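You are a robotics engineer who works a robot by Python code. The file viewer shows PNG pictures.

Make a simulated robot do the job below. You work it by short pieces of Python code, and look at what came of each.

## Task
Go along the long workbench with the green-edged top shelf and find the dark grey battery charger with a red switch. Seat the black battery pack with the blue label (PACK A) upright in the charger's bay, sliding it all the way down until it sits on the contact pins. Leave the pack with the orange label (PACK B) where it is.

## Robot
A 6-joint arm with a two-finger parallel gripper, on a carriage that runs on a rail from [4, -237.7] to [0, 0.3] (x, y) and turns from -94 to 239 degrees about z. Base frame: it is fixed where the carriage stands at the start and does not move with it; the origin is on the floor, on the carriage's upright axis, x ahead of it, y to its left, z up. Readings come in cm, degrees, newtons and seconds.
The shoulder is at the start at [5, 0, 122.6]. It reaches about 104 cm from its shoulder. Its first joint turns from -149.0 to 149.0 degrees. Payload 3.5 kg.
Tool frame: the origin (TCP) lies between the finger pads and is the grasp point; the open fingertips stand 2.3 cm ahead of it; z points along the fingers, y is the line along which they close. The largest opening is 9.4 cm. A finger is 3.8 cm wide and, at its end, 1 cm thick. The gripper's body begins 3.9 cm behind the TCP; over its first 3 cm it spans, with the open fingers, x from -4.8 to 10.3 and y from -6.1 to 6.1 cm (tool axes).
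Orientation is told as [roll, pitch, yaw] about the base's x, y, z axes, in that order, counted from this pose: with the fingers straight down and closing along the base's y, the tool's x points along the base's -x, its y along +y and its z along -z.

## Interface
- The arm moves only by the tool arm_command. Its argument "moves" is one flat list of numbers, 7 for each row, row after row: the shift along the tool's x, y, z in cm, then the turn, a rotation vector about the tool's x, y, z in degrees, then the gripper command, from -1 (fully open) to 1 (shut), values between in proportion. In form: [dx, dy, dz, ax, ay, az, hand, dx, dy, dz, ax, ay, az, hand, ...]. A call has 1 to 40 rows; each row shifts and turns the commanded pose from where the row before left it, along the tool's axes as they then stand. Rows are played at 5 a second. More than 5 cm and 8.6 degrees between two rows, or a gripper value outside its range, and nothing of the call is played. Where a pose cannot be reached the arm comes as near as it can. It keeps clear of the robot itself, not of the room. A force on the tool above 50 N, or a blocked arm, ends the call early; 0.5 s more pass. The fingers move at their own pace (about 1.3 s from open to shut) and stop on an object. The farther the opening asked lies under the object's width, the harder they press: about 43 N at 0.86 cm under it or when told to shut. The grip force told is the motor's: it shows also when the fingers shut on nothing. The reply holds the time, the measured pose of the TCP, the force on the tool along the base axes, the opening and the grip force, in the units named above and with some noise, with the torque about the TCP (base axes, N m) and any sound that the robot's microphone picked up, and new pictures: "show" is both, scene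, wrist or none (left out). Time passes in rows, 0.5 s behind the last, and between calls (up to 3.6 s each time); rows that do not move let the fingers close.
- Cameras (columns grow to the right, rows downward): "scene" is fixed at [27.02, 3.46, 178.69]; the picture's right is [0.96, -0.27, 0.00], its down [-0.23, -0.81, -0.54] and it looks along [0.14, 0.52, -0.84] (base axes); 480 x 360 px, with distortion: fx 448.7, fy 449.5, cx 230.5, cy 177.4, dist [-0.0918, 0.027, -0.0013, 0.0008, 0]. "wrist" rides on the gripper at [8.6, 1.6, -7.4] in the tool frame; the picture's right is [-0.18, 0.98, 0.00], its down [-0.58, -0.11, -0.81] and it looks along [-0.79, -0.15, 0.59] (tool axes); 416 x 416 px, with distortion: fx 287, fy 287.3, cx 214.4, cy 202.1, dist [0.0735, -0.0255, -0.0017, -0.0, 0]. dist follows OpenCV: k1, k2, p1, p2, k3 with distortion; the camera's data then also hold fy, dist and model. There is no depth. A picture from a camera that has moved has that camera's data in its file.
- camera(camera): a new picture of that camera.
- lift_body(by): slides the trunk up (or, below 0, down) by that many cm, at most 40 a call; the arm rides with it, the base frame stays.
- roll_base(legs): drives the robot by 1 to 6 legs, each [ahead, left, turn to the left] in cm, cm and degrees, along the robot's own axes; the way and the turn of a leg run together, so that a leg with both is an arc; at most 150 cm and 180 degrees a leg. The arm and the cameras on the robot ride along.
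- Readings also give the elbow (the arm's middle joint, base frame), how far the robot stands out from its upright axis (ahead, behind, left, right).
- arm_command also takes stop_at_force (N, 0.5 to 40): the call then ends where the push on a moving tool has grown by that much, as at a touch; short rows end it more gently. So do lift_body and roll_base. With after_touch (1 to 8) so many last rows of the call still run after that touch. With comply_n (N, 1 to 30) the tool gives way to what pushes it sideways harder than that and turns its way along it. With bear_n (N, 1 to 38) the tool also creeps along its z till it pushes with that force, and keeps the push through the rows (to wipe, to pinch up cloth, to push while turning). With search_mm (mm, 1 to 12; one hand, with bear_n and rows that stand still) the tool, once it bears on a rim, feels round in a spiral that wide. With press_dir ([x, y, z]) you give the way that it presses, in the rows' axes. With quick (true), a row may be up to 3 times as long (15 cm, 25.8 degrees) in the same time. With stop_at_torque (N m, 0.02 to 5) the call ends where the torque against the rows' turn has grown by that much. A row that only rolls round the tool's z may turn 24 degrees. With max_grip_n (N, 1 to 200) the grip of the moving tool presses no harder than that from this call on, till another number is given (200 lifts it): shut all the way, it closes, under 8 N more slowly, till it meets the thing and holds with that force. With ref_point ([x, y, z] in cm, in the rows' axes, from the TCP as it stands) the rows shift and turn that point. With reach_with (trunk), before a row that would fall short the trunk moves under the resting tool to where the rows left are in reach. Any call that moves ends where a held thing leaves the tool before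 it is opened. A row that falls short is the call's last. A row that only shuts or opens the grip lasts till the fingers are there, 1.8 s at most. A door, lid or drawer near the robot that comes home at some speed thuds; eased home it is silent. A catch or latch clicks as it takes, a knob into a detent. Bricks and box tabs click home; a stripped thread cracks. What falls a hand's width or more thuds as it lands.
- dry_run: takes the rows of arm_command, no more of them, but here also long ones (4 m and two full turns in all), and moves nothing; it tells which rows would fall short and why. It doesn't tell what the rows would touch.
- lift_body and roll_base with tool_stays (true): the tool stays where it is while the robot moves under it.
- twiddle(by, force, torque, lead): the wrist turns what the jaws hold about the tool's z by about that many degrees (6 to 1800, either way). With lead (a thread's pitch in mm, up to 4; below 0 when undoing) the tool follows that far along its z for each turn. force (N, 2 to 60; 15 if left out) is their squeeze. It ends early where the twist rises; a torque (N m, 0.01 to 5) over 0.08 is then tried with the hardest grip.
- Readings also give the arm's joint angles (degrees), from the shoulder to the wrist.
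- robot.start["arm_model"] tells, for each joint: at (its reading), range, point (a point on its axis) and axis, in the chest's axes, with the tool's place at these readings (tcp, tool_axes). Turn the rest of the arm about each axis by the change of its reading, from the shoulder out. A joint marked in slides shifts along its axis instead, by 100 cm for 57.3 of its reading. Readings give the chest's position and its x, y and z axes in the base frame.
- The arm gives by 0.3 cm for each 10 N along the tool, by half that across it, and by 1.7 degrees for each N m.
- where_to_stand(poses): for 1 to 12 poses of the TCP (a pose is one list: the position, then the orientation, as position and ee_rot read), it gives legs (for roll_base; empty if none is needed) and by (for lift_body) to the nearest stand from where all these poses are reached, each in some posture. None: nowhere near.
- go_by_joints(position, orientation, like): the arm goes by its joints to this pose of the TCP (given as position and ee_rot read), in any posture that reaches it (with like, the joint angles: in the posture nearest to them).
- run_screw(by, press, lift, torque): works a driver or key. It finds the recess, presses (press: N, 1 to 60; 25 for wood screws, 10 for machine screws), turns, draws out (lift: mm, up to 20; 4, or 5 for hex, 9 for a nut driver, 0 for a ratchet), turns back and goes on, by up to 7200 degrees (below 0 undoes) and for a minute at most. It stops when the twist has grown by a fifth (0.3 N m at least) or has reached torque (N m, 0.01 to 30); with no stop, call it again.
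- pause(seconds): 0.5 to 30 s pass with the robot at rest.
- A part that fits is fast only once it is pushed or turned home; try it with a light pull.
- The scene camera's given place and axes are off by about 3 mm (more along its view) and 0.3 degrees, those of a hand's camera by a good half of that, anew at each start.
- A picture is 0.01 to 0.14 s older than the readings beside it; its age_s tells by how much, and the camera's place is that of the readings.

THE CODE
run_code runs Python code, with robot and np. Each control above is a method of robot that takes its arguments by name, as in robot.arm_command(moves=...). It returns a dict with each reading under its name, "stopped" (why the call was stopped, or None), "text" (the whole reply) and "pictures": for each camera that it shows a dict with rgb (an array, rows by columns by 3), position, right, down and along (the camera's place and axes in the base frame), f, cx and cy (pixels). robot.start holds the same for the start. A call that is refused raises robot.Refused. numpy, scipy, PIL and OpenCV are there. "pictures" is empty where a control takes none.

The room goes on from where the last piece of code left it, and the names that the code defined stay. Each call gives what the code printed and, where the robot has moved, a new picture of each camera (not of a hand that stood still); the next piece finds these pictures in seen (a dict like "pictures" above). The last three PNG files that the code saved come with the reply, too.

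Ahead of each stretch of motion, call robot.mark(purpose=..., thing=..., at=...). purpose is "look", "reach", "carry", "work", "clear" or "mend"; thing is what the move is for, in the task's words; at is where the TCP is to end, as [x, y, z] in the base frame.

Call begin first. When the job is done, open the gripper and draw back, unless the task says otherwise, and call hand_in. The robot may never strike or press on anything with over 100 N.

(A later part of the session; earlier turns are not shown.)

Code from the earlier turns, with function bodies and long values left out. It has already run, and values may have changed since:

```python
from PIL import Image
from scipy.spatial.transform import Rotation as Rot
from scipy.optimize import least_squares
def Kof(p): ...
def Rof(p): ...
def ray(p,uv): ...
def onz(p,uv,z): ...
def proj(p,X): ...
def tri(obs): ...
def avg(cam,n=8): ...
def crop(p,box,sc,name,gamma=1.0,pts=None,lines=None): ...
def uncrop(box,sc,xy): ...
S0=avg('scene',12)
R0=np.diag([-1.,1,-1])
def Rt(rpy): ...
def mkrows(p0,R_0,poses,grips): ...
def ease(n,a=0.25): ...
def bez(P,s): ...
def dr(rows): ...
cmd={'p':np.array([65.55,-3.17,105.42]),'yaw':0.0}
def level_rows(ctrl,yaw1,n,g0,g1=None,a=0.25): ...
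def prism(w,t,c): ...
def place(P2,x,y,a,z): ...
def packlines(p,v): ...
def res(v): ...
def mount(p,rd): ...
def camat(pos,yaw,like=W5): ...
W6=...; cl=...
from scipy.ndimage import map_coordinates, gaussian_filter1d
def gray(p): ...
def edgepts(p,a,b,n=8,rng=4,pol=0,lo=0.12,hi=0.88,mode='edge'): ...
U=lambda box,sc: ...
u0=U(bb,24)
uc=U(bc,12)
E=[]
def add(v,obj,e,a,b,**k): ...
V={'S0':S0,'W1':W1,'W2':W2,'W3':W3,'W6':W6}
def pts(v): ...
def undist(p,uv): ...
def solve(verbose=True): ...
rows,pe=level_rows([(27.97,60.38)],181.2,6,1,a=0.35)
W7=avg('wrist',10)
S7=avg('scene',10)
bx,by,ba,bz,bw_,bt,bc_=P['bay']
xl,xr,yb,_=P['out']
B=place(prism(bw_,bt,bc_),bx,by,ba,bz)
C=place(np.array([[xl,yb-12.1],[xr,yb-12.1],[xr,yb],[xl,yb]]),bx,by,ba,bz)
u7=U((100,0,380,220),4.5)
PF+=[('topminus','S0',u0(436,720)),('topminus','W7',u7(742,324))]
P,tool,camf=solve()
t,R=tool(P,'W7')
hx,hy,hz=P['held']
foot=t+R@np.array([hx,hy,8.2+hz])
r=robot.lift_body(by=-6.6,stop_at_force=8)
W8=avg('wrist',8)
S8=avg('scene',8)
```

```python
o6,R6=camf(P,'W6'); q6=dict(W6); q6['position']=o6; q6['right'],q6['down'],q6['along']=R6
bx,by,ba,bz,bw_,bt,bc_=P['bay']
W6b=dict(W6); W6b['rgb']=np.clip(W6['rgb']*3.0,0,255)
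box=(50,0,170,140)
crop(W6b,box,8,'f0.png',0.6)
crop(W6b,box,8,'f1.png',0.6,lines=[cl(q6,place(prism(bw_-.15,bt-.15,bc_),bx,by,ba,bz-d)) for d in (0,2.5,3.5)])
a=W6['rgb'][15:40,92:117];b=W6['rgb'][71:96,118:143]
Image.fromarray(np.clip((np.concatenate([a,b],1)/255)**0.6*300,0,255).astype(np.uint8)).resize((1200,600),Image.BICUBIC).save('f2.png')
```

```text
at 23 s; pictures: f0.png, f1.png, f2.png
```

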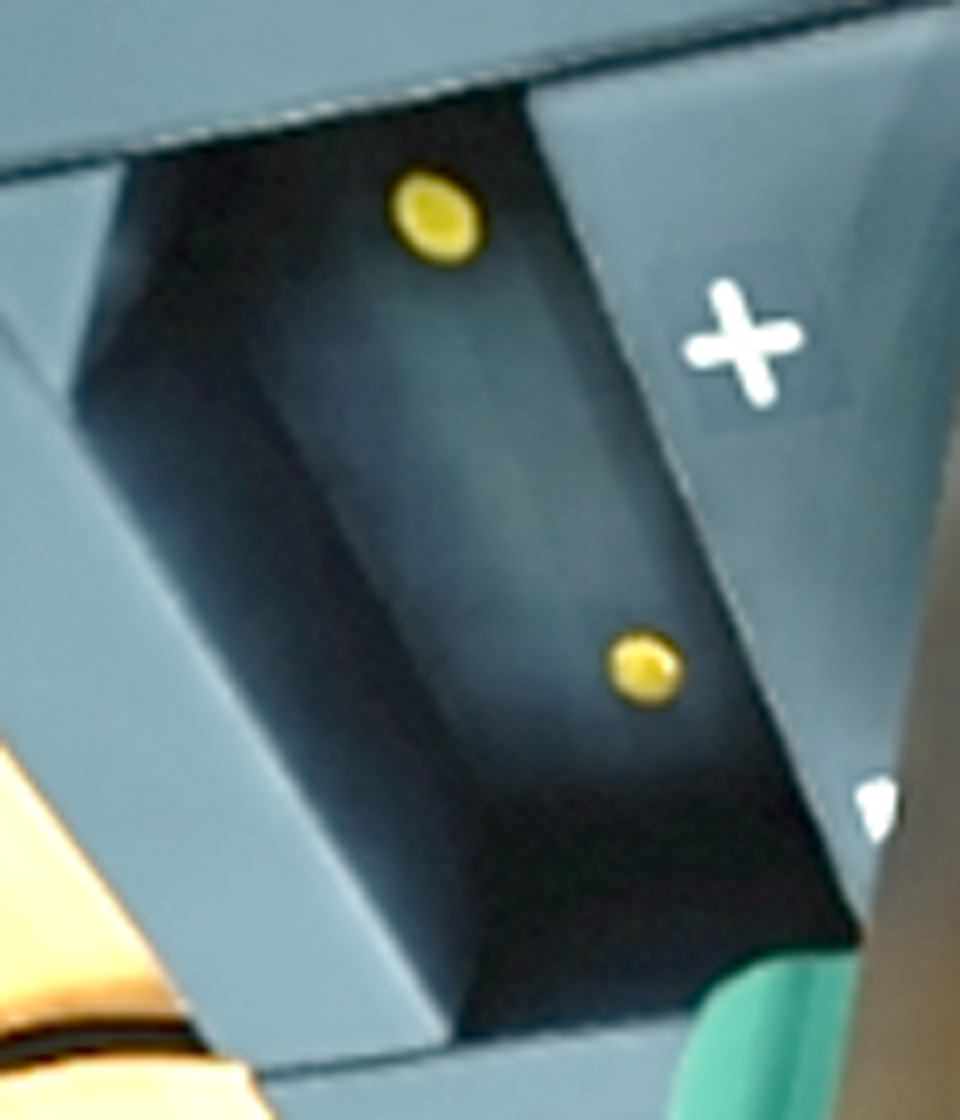

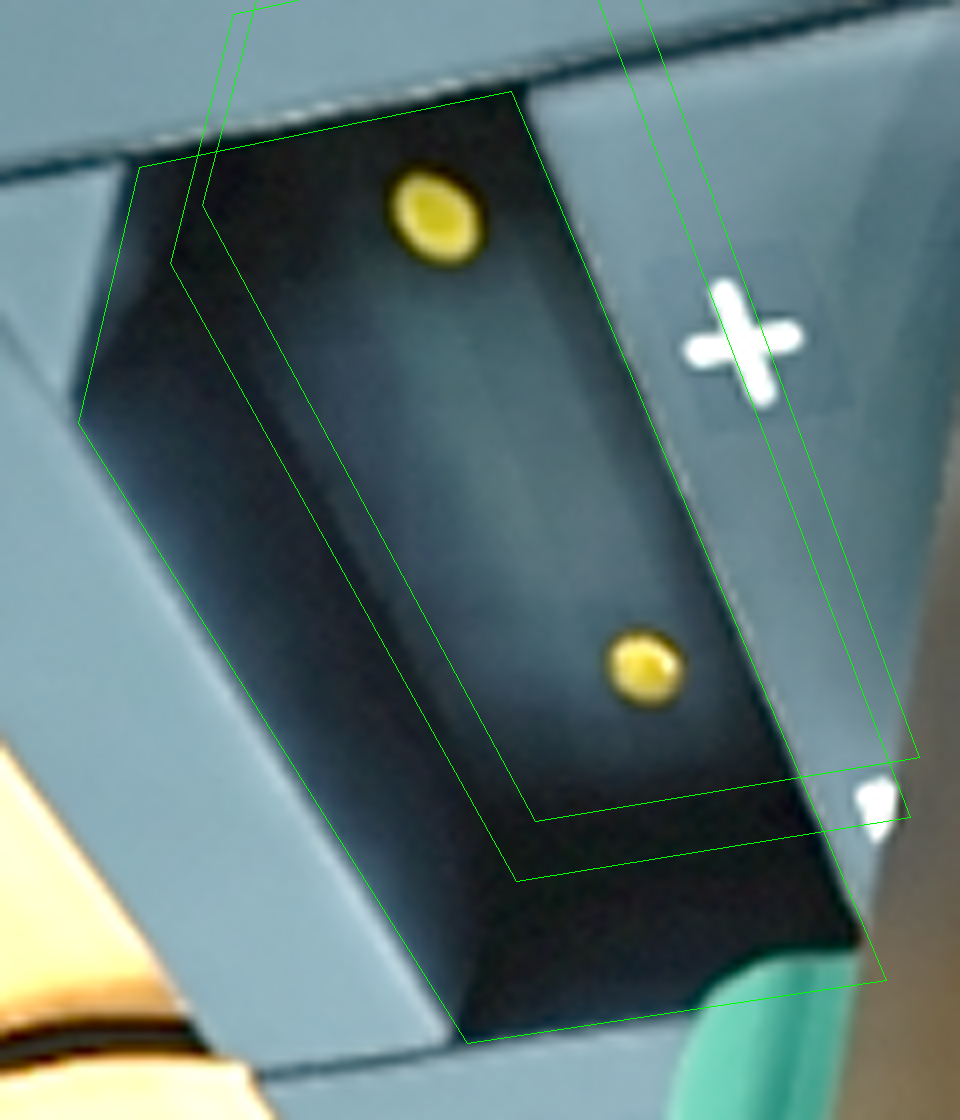

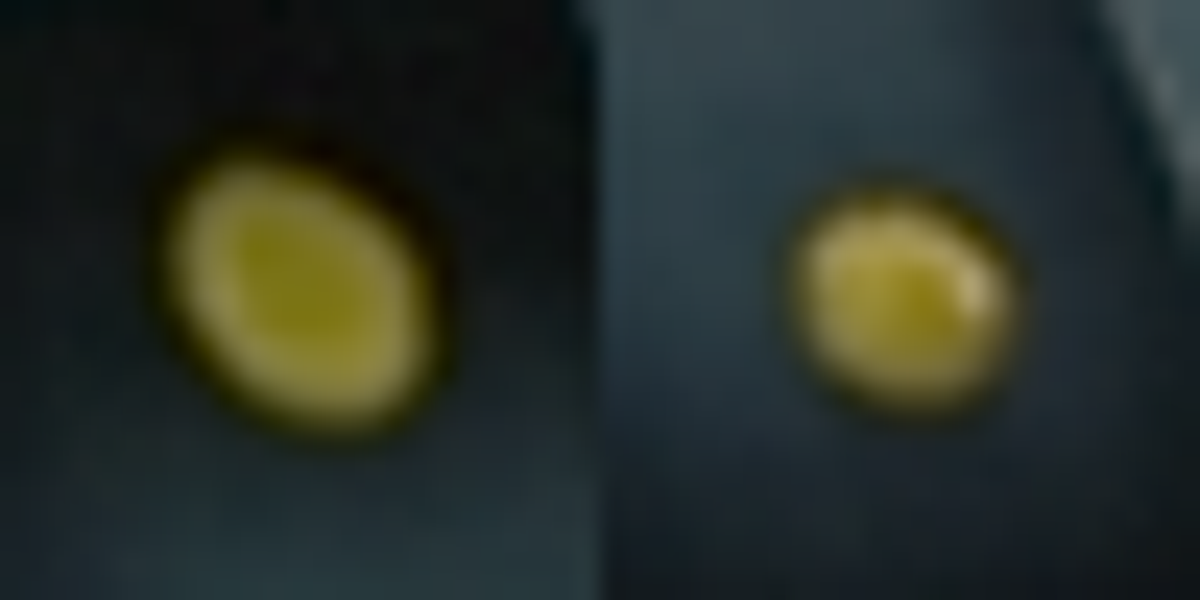

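```python
V['W8']=W8
add('W8','out','back',u7(2,197),u7(180,552),rng=2.5)
add('W8','out','front',u7(1258,285),u7(1067,950),rng=2.5)
add('W8','out','left',u7(1064,955),u7(1030,959),rng=2.5,n=3,lo=.3,hi=.7)
E.append(('W8','bay',((1,1),(2,1)),edgepts(W8,u7(922,642),u7(1155,606),rng=2.5,mode='line')+[0,0.4]))
add('W8','bay',((0,1),(1,1)),u7(712,20),u7(738,440),rng=2,n=6)
add('W8','bay',((4,1),(0,1)),u7(385,62),u7(680,2),rng=2.5,n=6)
add('W8','bay',((3,1),(4,1)),u7(272,270),u7(375,85),rng=2.5,n=4,lo=.25,hi=.8)
PF+=[('plus','W8',u7(812,209))]
crop(W8,(100,0,380,220),4.5,'w8.png',0.55,pts=pts('W8'))
P,tool,camf=solve()
t,R=tool(P,'W8');hx,hy,hz=P['held'];foot=t+R@np.array([hx,hy,8.2+hz])
print('tool',t,'foot',foot,'bay-foot',P['bay'][[0,1,3]]-foot)
# profile down the charger's front face in the scene picture
o0,R0s=camf(P,'S0'); q0=dict(S0); q0['position']=o0; q0['right'],q0['down'],q0['along']=R0s
bx,by,ba,bz,bw_,bt,bc_=P['bay'];xl,xr,yb,yf=P['out']
for d in np.arange(-1,7.01,0.25):
    X=place(np.array([[x,yf] for x in np.linspace(-2,1.5,8)]),bx,by,ba,bz-d);uv=proj(q0,X)
    print(d,np.array([map_coordinates(S0['rgb'][...,c],[uv[:,1],uv[:,0]],order=3).mean() for c in range(3)]).round(0))
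```

```text
chi2 35.38784703885182 307
sc [ 0.06  0.03 -0.07 -0.12  0.15 -0.03] +- [0.25 0.25 0.32 0.14 0.13 0.14]
wm [ 0.06 -0.07 -0.02  0.11  0.07 -0.01] +- [0.08 0.04 0.19 0.12 0.13 0.15]
pack [ 70.27  48.04 200.21  80.31  10.05   6.88   3.67   1.33] +- [0.1  0.07 0.57 0.28 0.14 0.09 0.04 0.05]
bay [28.29 60.18  0.94 85.57  7.53  4.34  1.5 ] +- [0.09 0.07 0.35 0.24 0.06 0.06 0.07]
out [-11.67   5.23   4.46  -7.3 ] +- [0.07 0.07 0.05 0.08]
held [ 0.15 -0.   -0.34] +- [0.11 0.03 0.29]
bias [ 0. -0.] +- [1. 1.]
W1 [ 0.   -0.01  0.02  0.   -0.    0.  ] +- [0.07 0.06 0.07 0.06 0.06 0.06]
W2 [-0.02 -0.04 -0.03 -0.01  0.    0.  ] +- [0.07 0.06 0.08 0.06 0.06 0.06]
W3 [-0.02  0.02  0.03  0.    0.01  0.  ] +- [0.06 0.05 0.06 0.06 0.06 0.06]
W6 [ 0.04 -0.01  0.04  0.01 -0.   -0.01] +- [0.06 0.06 0.07 0.06 0.06 0.06]
W5 [ 0.  0. -0.  0.  0. -0.] +- [0.08 0.08 0.08 0.06 0.06 0.06]
W4 [ 0.03  0.01  0.01  0.   -0.    0.  ] +- [0.07 0.08 0.07 0.06 0.06 0.06]
W7 [-0.04  0.06 -0.    0.    0.01 -0.01] +- [0.06 0.05 0.07 0.06 0.06 0.06]
W8 [ 0.01 -0.03 -0.06  0.   -0.    0.01] +- [0.05 0.05 0.06 0.06 0.06 0.06]
pin1 [30.27 60.23 82.63] +- [0.12 0.14 0.37]
pin2 [26.24 60.23 82.5 ] +- [0.14 0.12 0.32]
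plus [30.22 57.24 85.58] +- [0.09 0.07 0.24]
topminus [26.28 57.45 85.57] +- [0.11 0.08 0.24]
tool [28.01 60.33 90.82] foot [28.16 60.31 82.96] bay-foot [ 0.14 -0.13  2.61]
-1.0 [38. 49. 58.]
-0.75 [38. 49. 57.]
-0.5 [39. 49. 57.]
-0.25 [41. 50. 57.]
0.0 [43. 51. 57.]
0.25 [44. 50. 55.]
0.5 [43. 47. 51.]
0.75 [41. 44. 47.]
1.0 [40. 42. 44.]
1.25 [40. 42. 44.]
1.5 [41. 42. 43.]
1.75 [40. 41. 43.]
2.0 [40. 41. 42.]
2.25 [40. 40. 42.]
2.5 [39. 40. 41.]
2.75 [39. 39. 40.]
3.0 [39. 40. 41.]
3.25 [39. 40. 41.]
3.5 [38. 38. 39.]
3.75 [35. 35. 36.]
4.0 [32. 32. 32.]
4.25 [31. 30. 29.]
4.5 [30. 26. 24.]
4.75 [30. 24. 18.]
5.0 [38. 27. 17.]
5.25 [55. 39. 24.]
5.5 [77. 56. 35.]
5.75 [95. 69. 43.]
6.0 [106.  75.  44.]
6.25 [110.  77.  42.]
6.5 [113.  78.  41.]
6.75 [116.  79.  41.]
7.0 [118.  79.  41.]
at 23 s; pictures: w8.png
```

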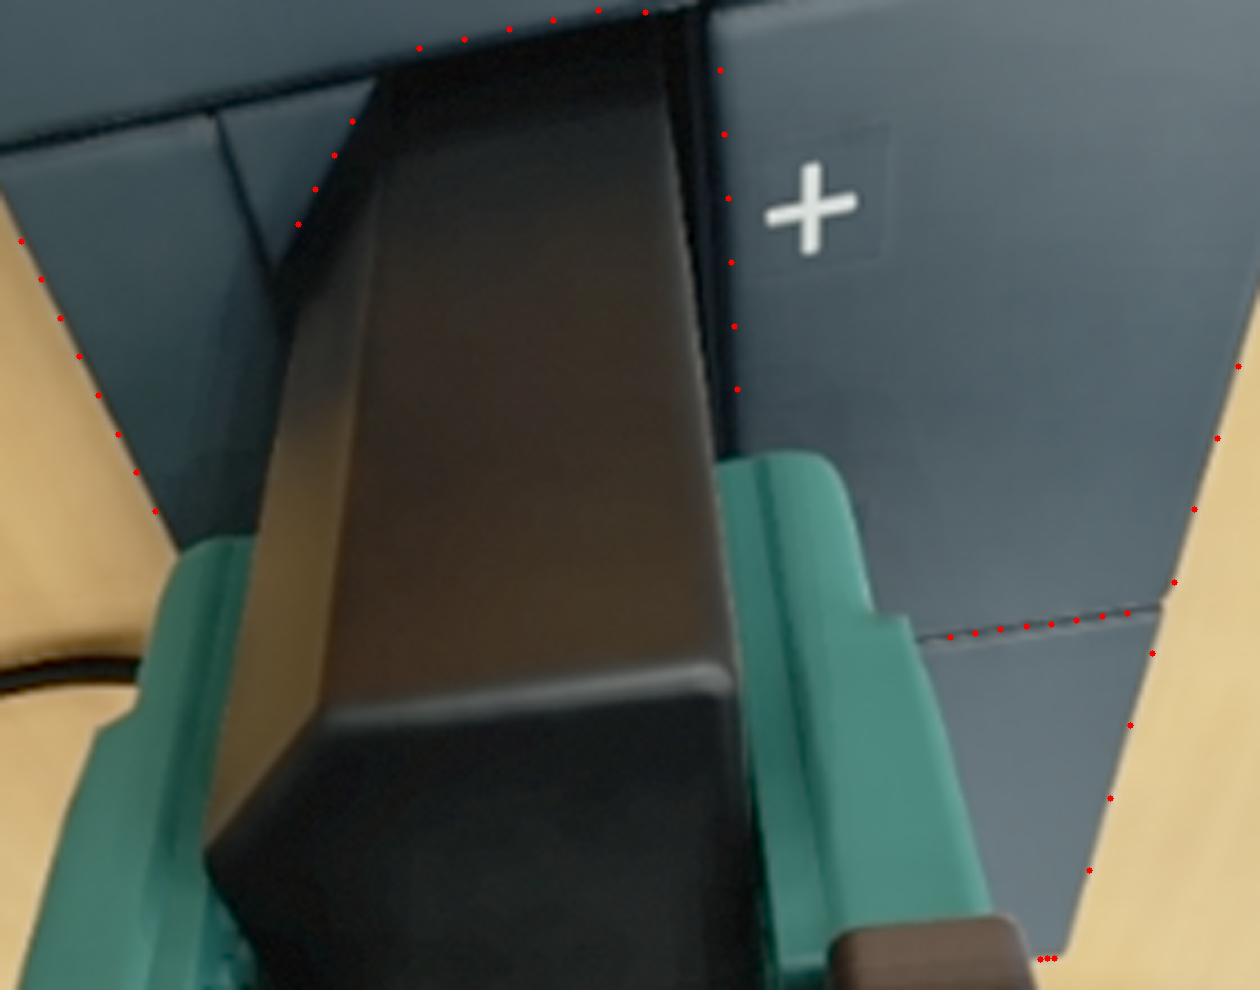

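```python
robot.mark(purpose='clear',thing='black battery pack with the blue label (PACK A)',at=[28.0,60.4,100.8])
r=robot.arm_command(moves=[0,0,0,0,0,0,-1]*5); print(r['text'])
r9=r
W9=avg('wrist',8); S9=avg('scene',8)
print(W9['position'],W8['position'])
crop(W9,(100,0,380,220),4.5,'w9.png',0.55)
crop(S9,(110,130,240,260),8,'s9.png',0.6)
```

```text
clock: 25.8
position: [27.89, 60.42, 90.8]
ee_rot: [-0.1, 0.0, -178.9]
force: [-0.4, -0.8, -0.5]
mean force: [-0.12, 0.0, -0.28]
ft_torque: [-0.02, 0.02, -0.02]
grip_width: 9.37
grip_force: 0.1
joint angles: [-69.2, 0.0, 7.0, 7.0, 0.0, -89.9, -111.9]
elbow: [24.14, 50.9, 107.88]
joints allow a turn about the tool's z of: [280.0, -60.0]
trunk travel left (down, up): [-60.5, 36.5]
robot x, y, heading: [-0.01, -0.18, -0.1]
stands out: [39.5, 21.8, 66.5, 258.9]
chest position: [-0.07, -0.03, 108.01]
chest axes: [[1.0, 0.0, 0.0], [0.0, 1.0, 0.0], [0.0, 0.0, 1.0]]
[36.66 58.96 98.27] [36.65 58.95 98.29]
at 26 s; pictures: scene, wrist, w9.png, s9.png
```

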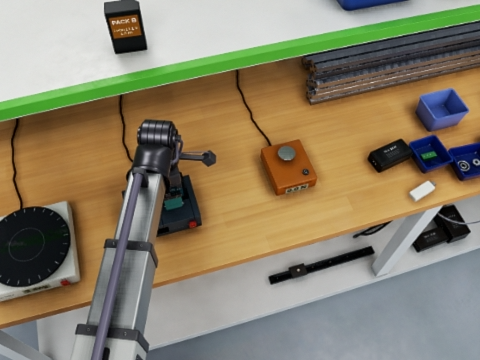

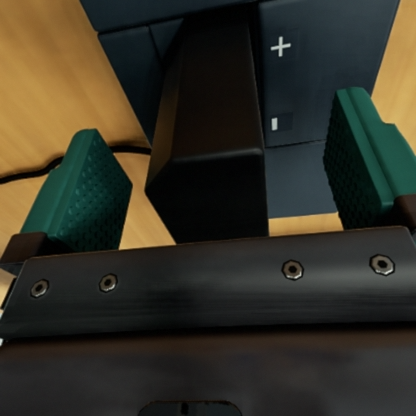

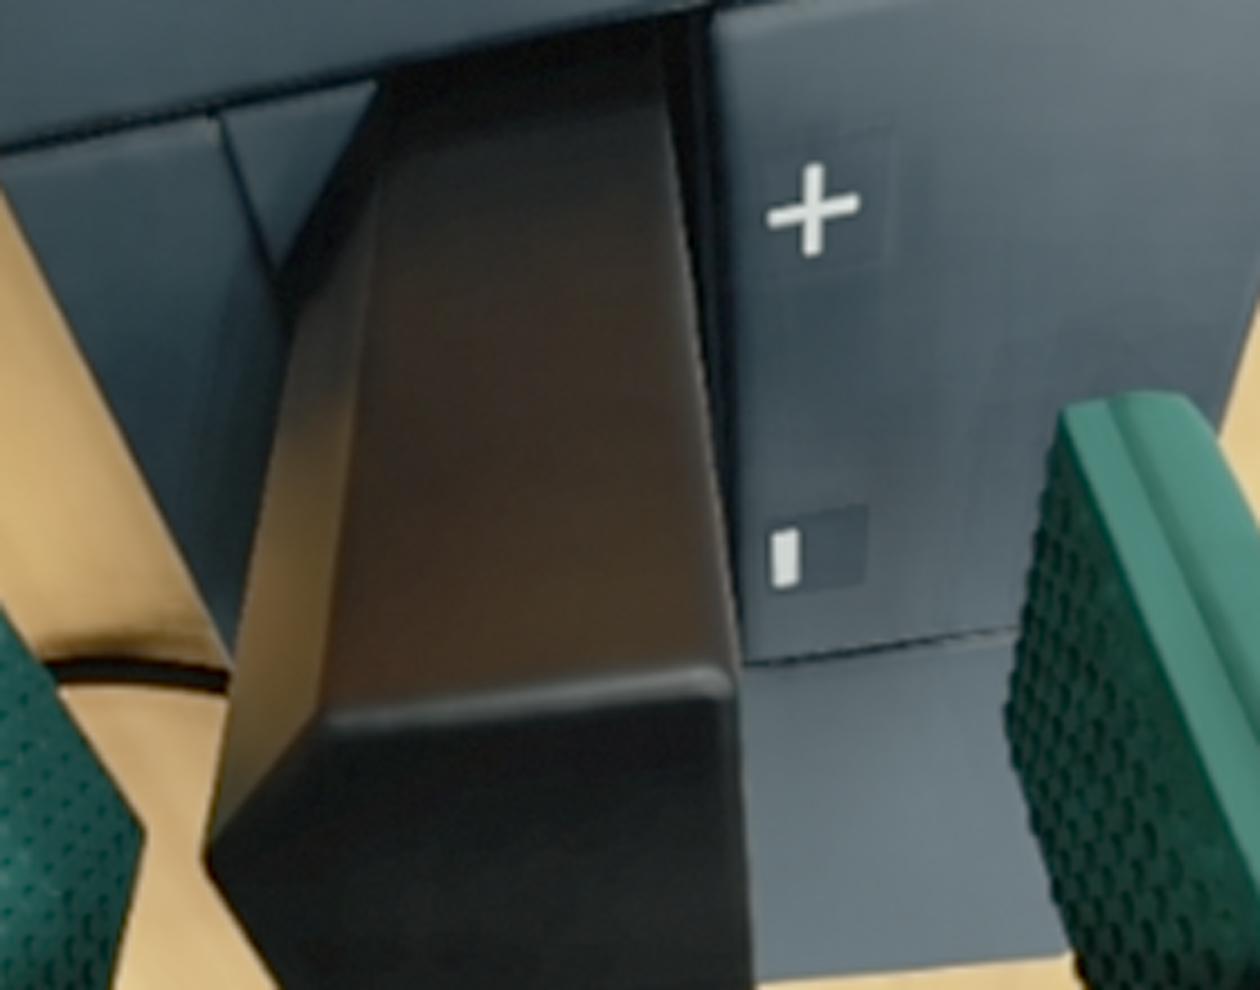

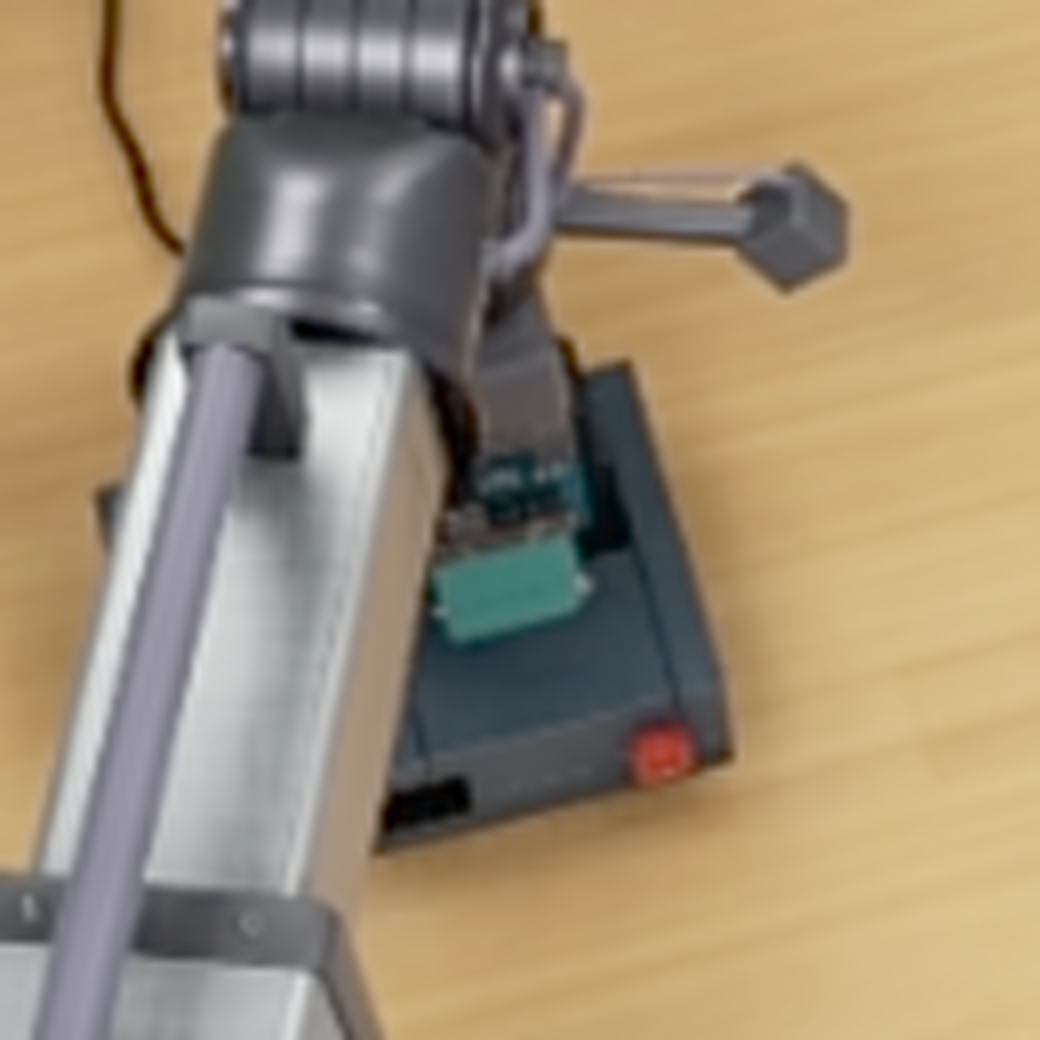

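```python
import inspect
# free fit: the charger's foot edge in the scene picture replaces the rough height prior
foot_pts=edgepts(S0,uc(240,930),uc(860,765),rng=2,n=8)
bench_edge={'S0':edgepts(S0,(290,244.3),(420,207),rng=1.6,n=8)}
names=[v for v in V if v[0]=='W']
keys=list(P);sz=[len(P[k]) for k in keys];un=lambda x:dict(zip(keys,np.split(x,np.cumsum(sz)[:-1])))
EN=[undist(V[e[0]],e[3]) for e in E]; PN=[undist(V[f[1]],[f[2]])[0] for f in PF]; FN=undist(S0,foot_pts)
def f(x):
    Q_=un(x);r=[];cams={v:camf(Q_,v) for v in V}
    px,py,pa,pz,ph,pw,pt,pc=Q_['pack'];bx,by,ba,bz,bw_,bt,bc_=Q_['bay'];xl,xr,yb,yf=Q_['out']
    def line(v,A,N,sig):
        o,Rc=cams[v];l=np.cross(Rc@(A[0]-o),Rc@(A[1]-o));l/=np.hypot(l[0],l[1]);d=(N@l[:2]+l[2])*V[v]['f'];return list(d/sig/np.sqrt(len(d)/2))
    for (v,obj,e,_),N in zip(E,EN):
        if obj=='pack': A=[place(prism(pw,pt,pc),px,py,pa,pz+ph*k)[i] for i,k in e]
        elif obj=='bay': A=[place(prism(bw_,bt,bc_),bx,by,ba,bz)[i] for i,k in e]
        elif obj=='out': A=place(np.array({'back':[[xl,yb],[xr,yb]],'left':[[xl,yb],[xl,yf]],'right':[[xr,yb],[xr,yf]],'front':[[xl,yf],[xr,yf]]}[e]),bx,by,ba,bz)
        else:
            t,R=tool(Q_,v);Q=prism(pw,pt,pc);hx,hy,hz=Q_['held'];A=[t+R@np.array([Q[i][0]+hx,-Q[i][1]+hy,8.2+hz-ph*k]) for i,k in e]
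        r+=line(v,A,N,0.35 if v[0]=='S' else (0.8 if v in('W1','W2') else 1.2))
    r+=line('S0',place(np.array([[xl,yf],[xr,yf]]),bx,by,ba,pz),FN,0.35)
    for (m,v,_),N in zip(PF,PN):
        o,Rc=cams[v];c=Rc@(Q_[m]-o);r+=list((c[:2]/c[2]-N)*V[v]['f']/(0.4 if v[0]=='S' else 0.7))
    r+=[(Q_['plus'][2]-bz)/.04,(Q_['topminus'][2]-bz)/.04,(Q_['pin1'][2]-Q_['pin2'][2])/.02]
    r+=list(Q_['sc']/[.3,.3,.4,.25,.25,.25])+list(Q_['wm']/[.15,.15,.2,.17,.17,.17])+list(Q_['bias'])
    for v in names: r+=list(Q_[v]/[.08,.08,.08,.06,.06,.06])
    t,R=tool(Q_,'W4');q=R.T@(np.array([px,py,pz])-t)
    return np.array(r+[(Q_['held'][0]-q[0])/.05,(Q_['held'][2]+8.2-q[2])/.05,Q_['held'][1]/.03])
o=least_squares(f,np.concatenate([P[k] for k in keys]));P2=un(o.x)
def gap(x):
    Q_=un(x);t,R=tool(Q_,'W8');hx,hy,hz=Q_['held'];return (t+R@np.array([hx,hy,8.2+hz]))[2]-Q_['pin2'][2]
g=np.array([(gap(o.x+1e-4*e)-gap(o.x))/1e-4 for e in np.eye(len(o.x))])
print('bench',P2['pack'][3],'rim',P2['bay'][3],'pins',P2['pin1'][2],'foot over pins',gap(o.x),'+-',np.sqrt(g@np.linalg.inv(o.jac.T@o.jac)@g))
```

```text
bench 80.0805357688273 rim 85.60766936329466 pins 82.58575414606018 foot over pins 0.1594691540371258 +- 0.24806689491636597
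at 26 s; pictures: none, as the robot has not moved
```

```python
robot.mark(purpose='clear',thing='black battery pack with the blue label (PACK A)',at=[40,44,99.8])
r=robot.lift_body(by=9); print(r['position'],r['force'],r['stopped'])
if r['stopped'] is None and r['position'][2]>99:
    cmd['p']=np.array([27.9,60.4,r['position'][2]]);cmd['yaw']=181.1
    rows,pe=level_rows([(40,44)],165,9,-1,a=0.3)
    t=dr(rows);print(t)
    if 'every row' in t:
        r=robot.arm_command(moves=rows); print(r['text'])
S10=avg('scene',8)
crop(S10,(110,150,230,255),9,'s10.png',0.65)
d=np.abs(S10['rgb']-S0['rgb']).max(2)
Image.fromarray(np.clip(d*4,0,255).astype(np.uint8)).resize((960,720)).save('diff.png')
```

```text
[27.97, 60.33, 99.76] [0.3, -0.4, -1.1] None
every row is in reach
clock: 29.5
position: [39.91, 43.95, 99.72]
ee_rot: [0.0, -0.1, 165.0]
force: [0.0, 0.7, -0.5]
ft_torque: [0.01, 0.0, -0.01]
grip_width: 9.37
grip_force: 0.0
joint angles: [-51.5, 0.0, 4.6, 4.6, 0.1, -89.9, -113.5]
elbow: [33.6, 36.13, 116.62]
joints allow a turn about the tool's z of: [280.0, -50.0]
trunk travel left (down, up): [-69.5, 27.5]
robot x, y, heading: [-0.01, -0.18, -0.1]
stands out: [50.9, 21.8, 50.4, 258.9]
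chest position: [0.03, 0.02, 116.99]
chest axes: [[1.0, 0.0, 0.0], [0.0, 1.0, -0.0001], [0.0, 0.0001, 1.0]]
at 30 s; pictures: scene, wrist, s10.png, diff.png
```

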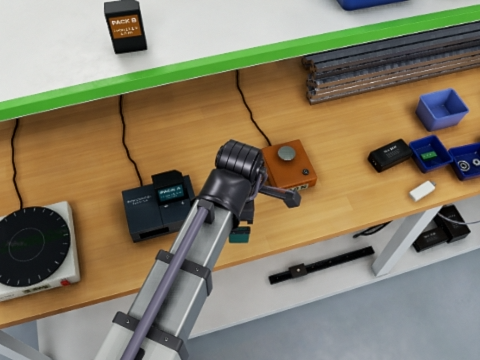

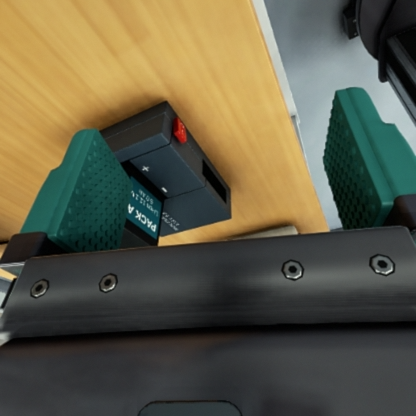

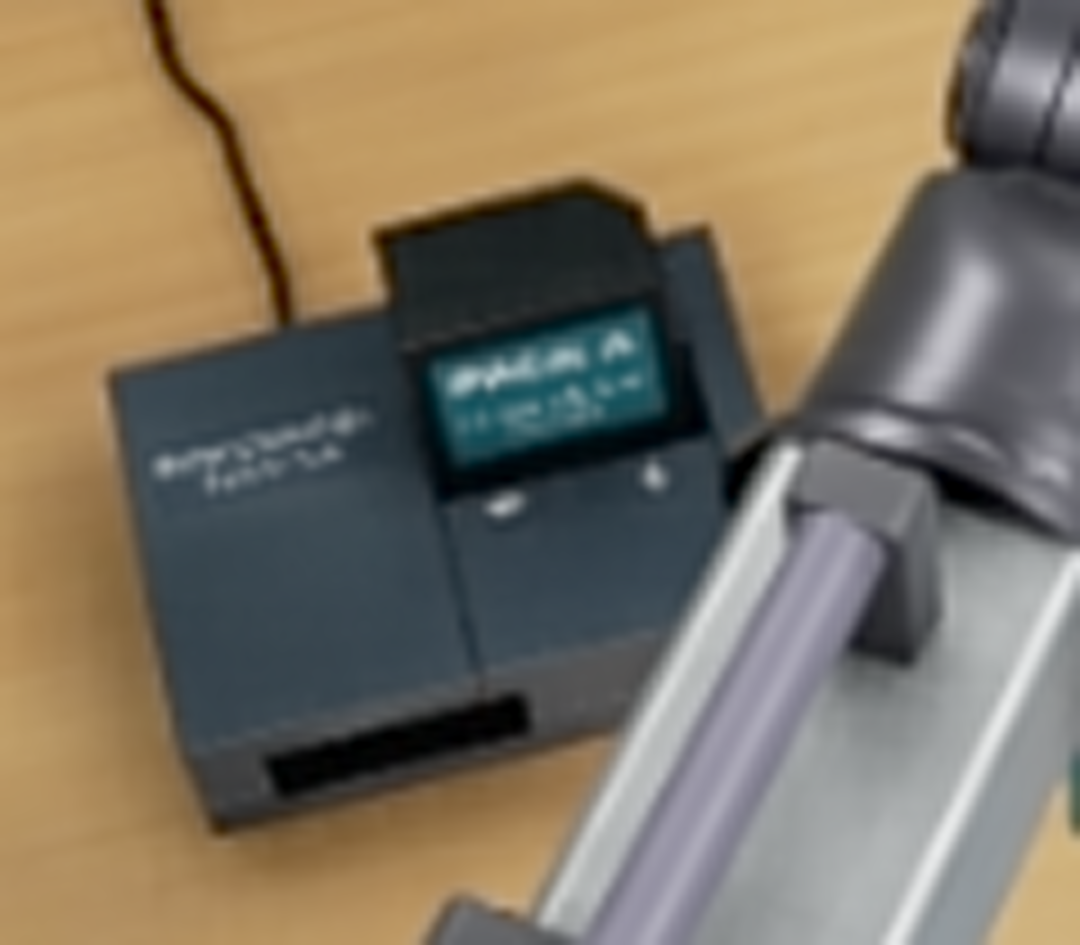

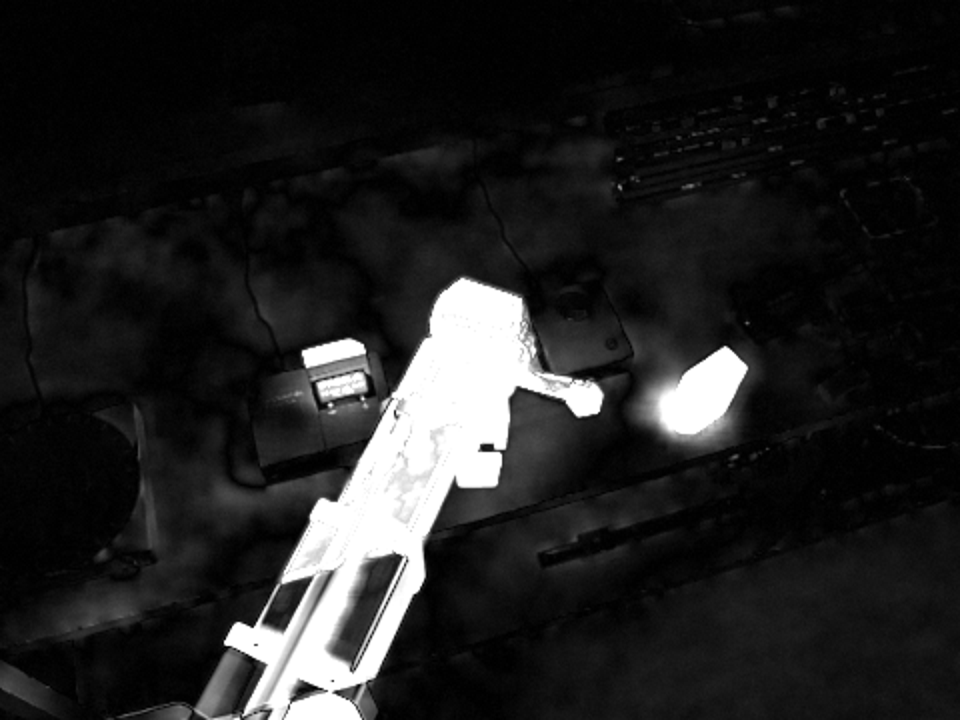

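Request:
hand_in()

```text
Handed in.
```

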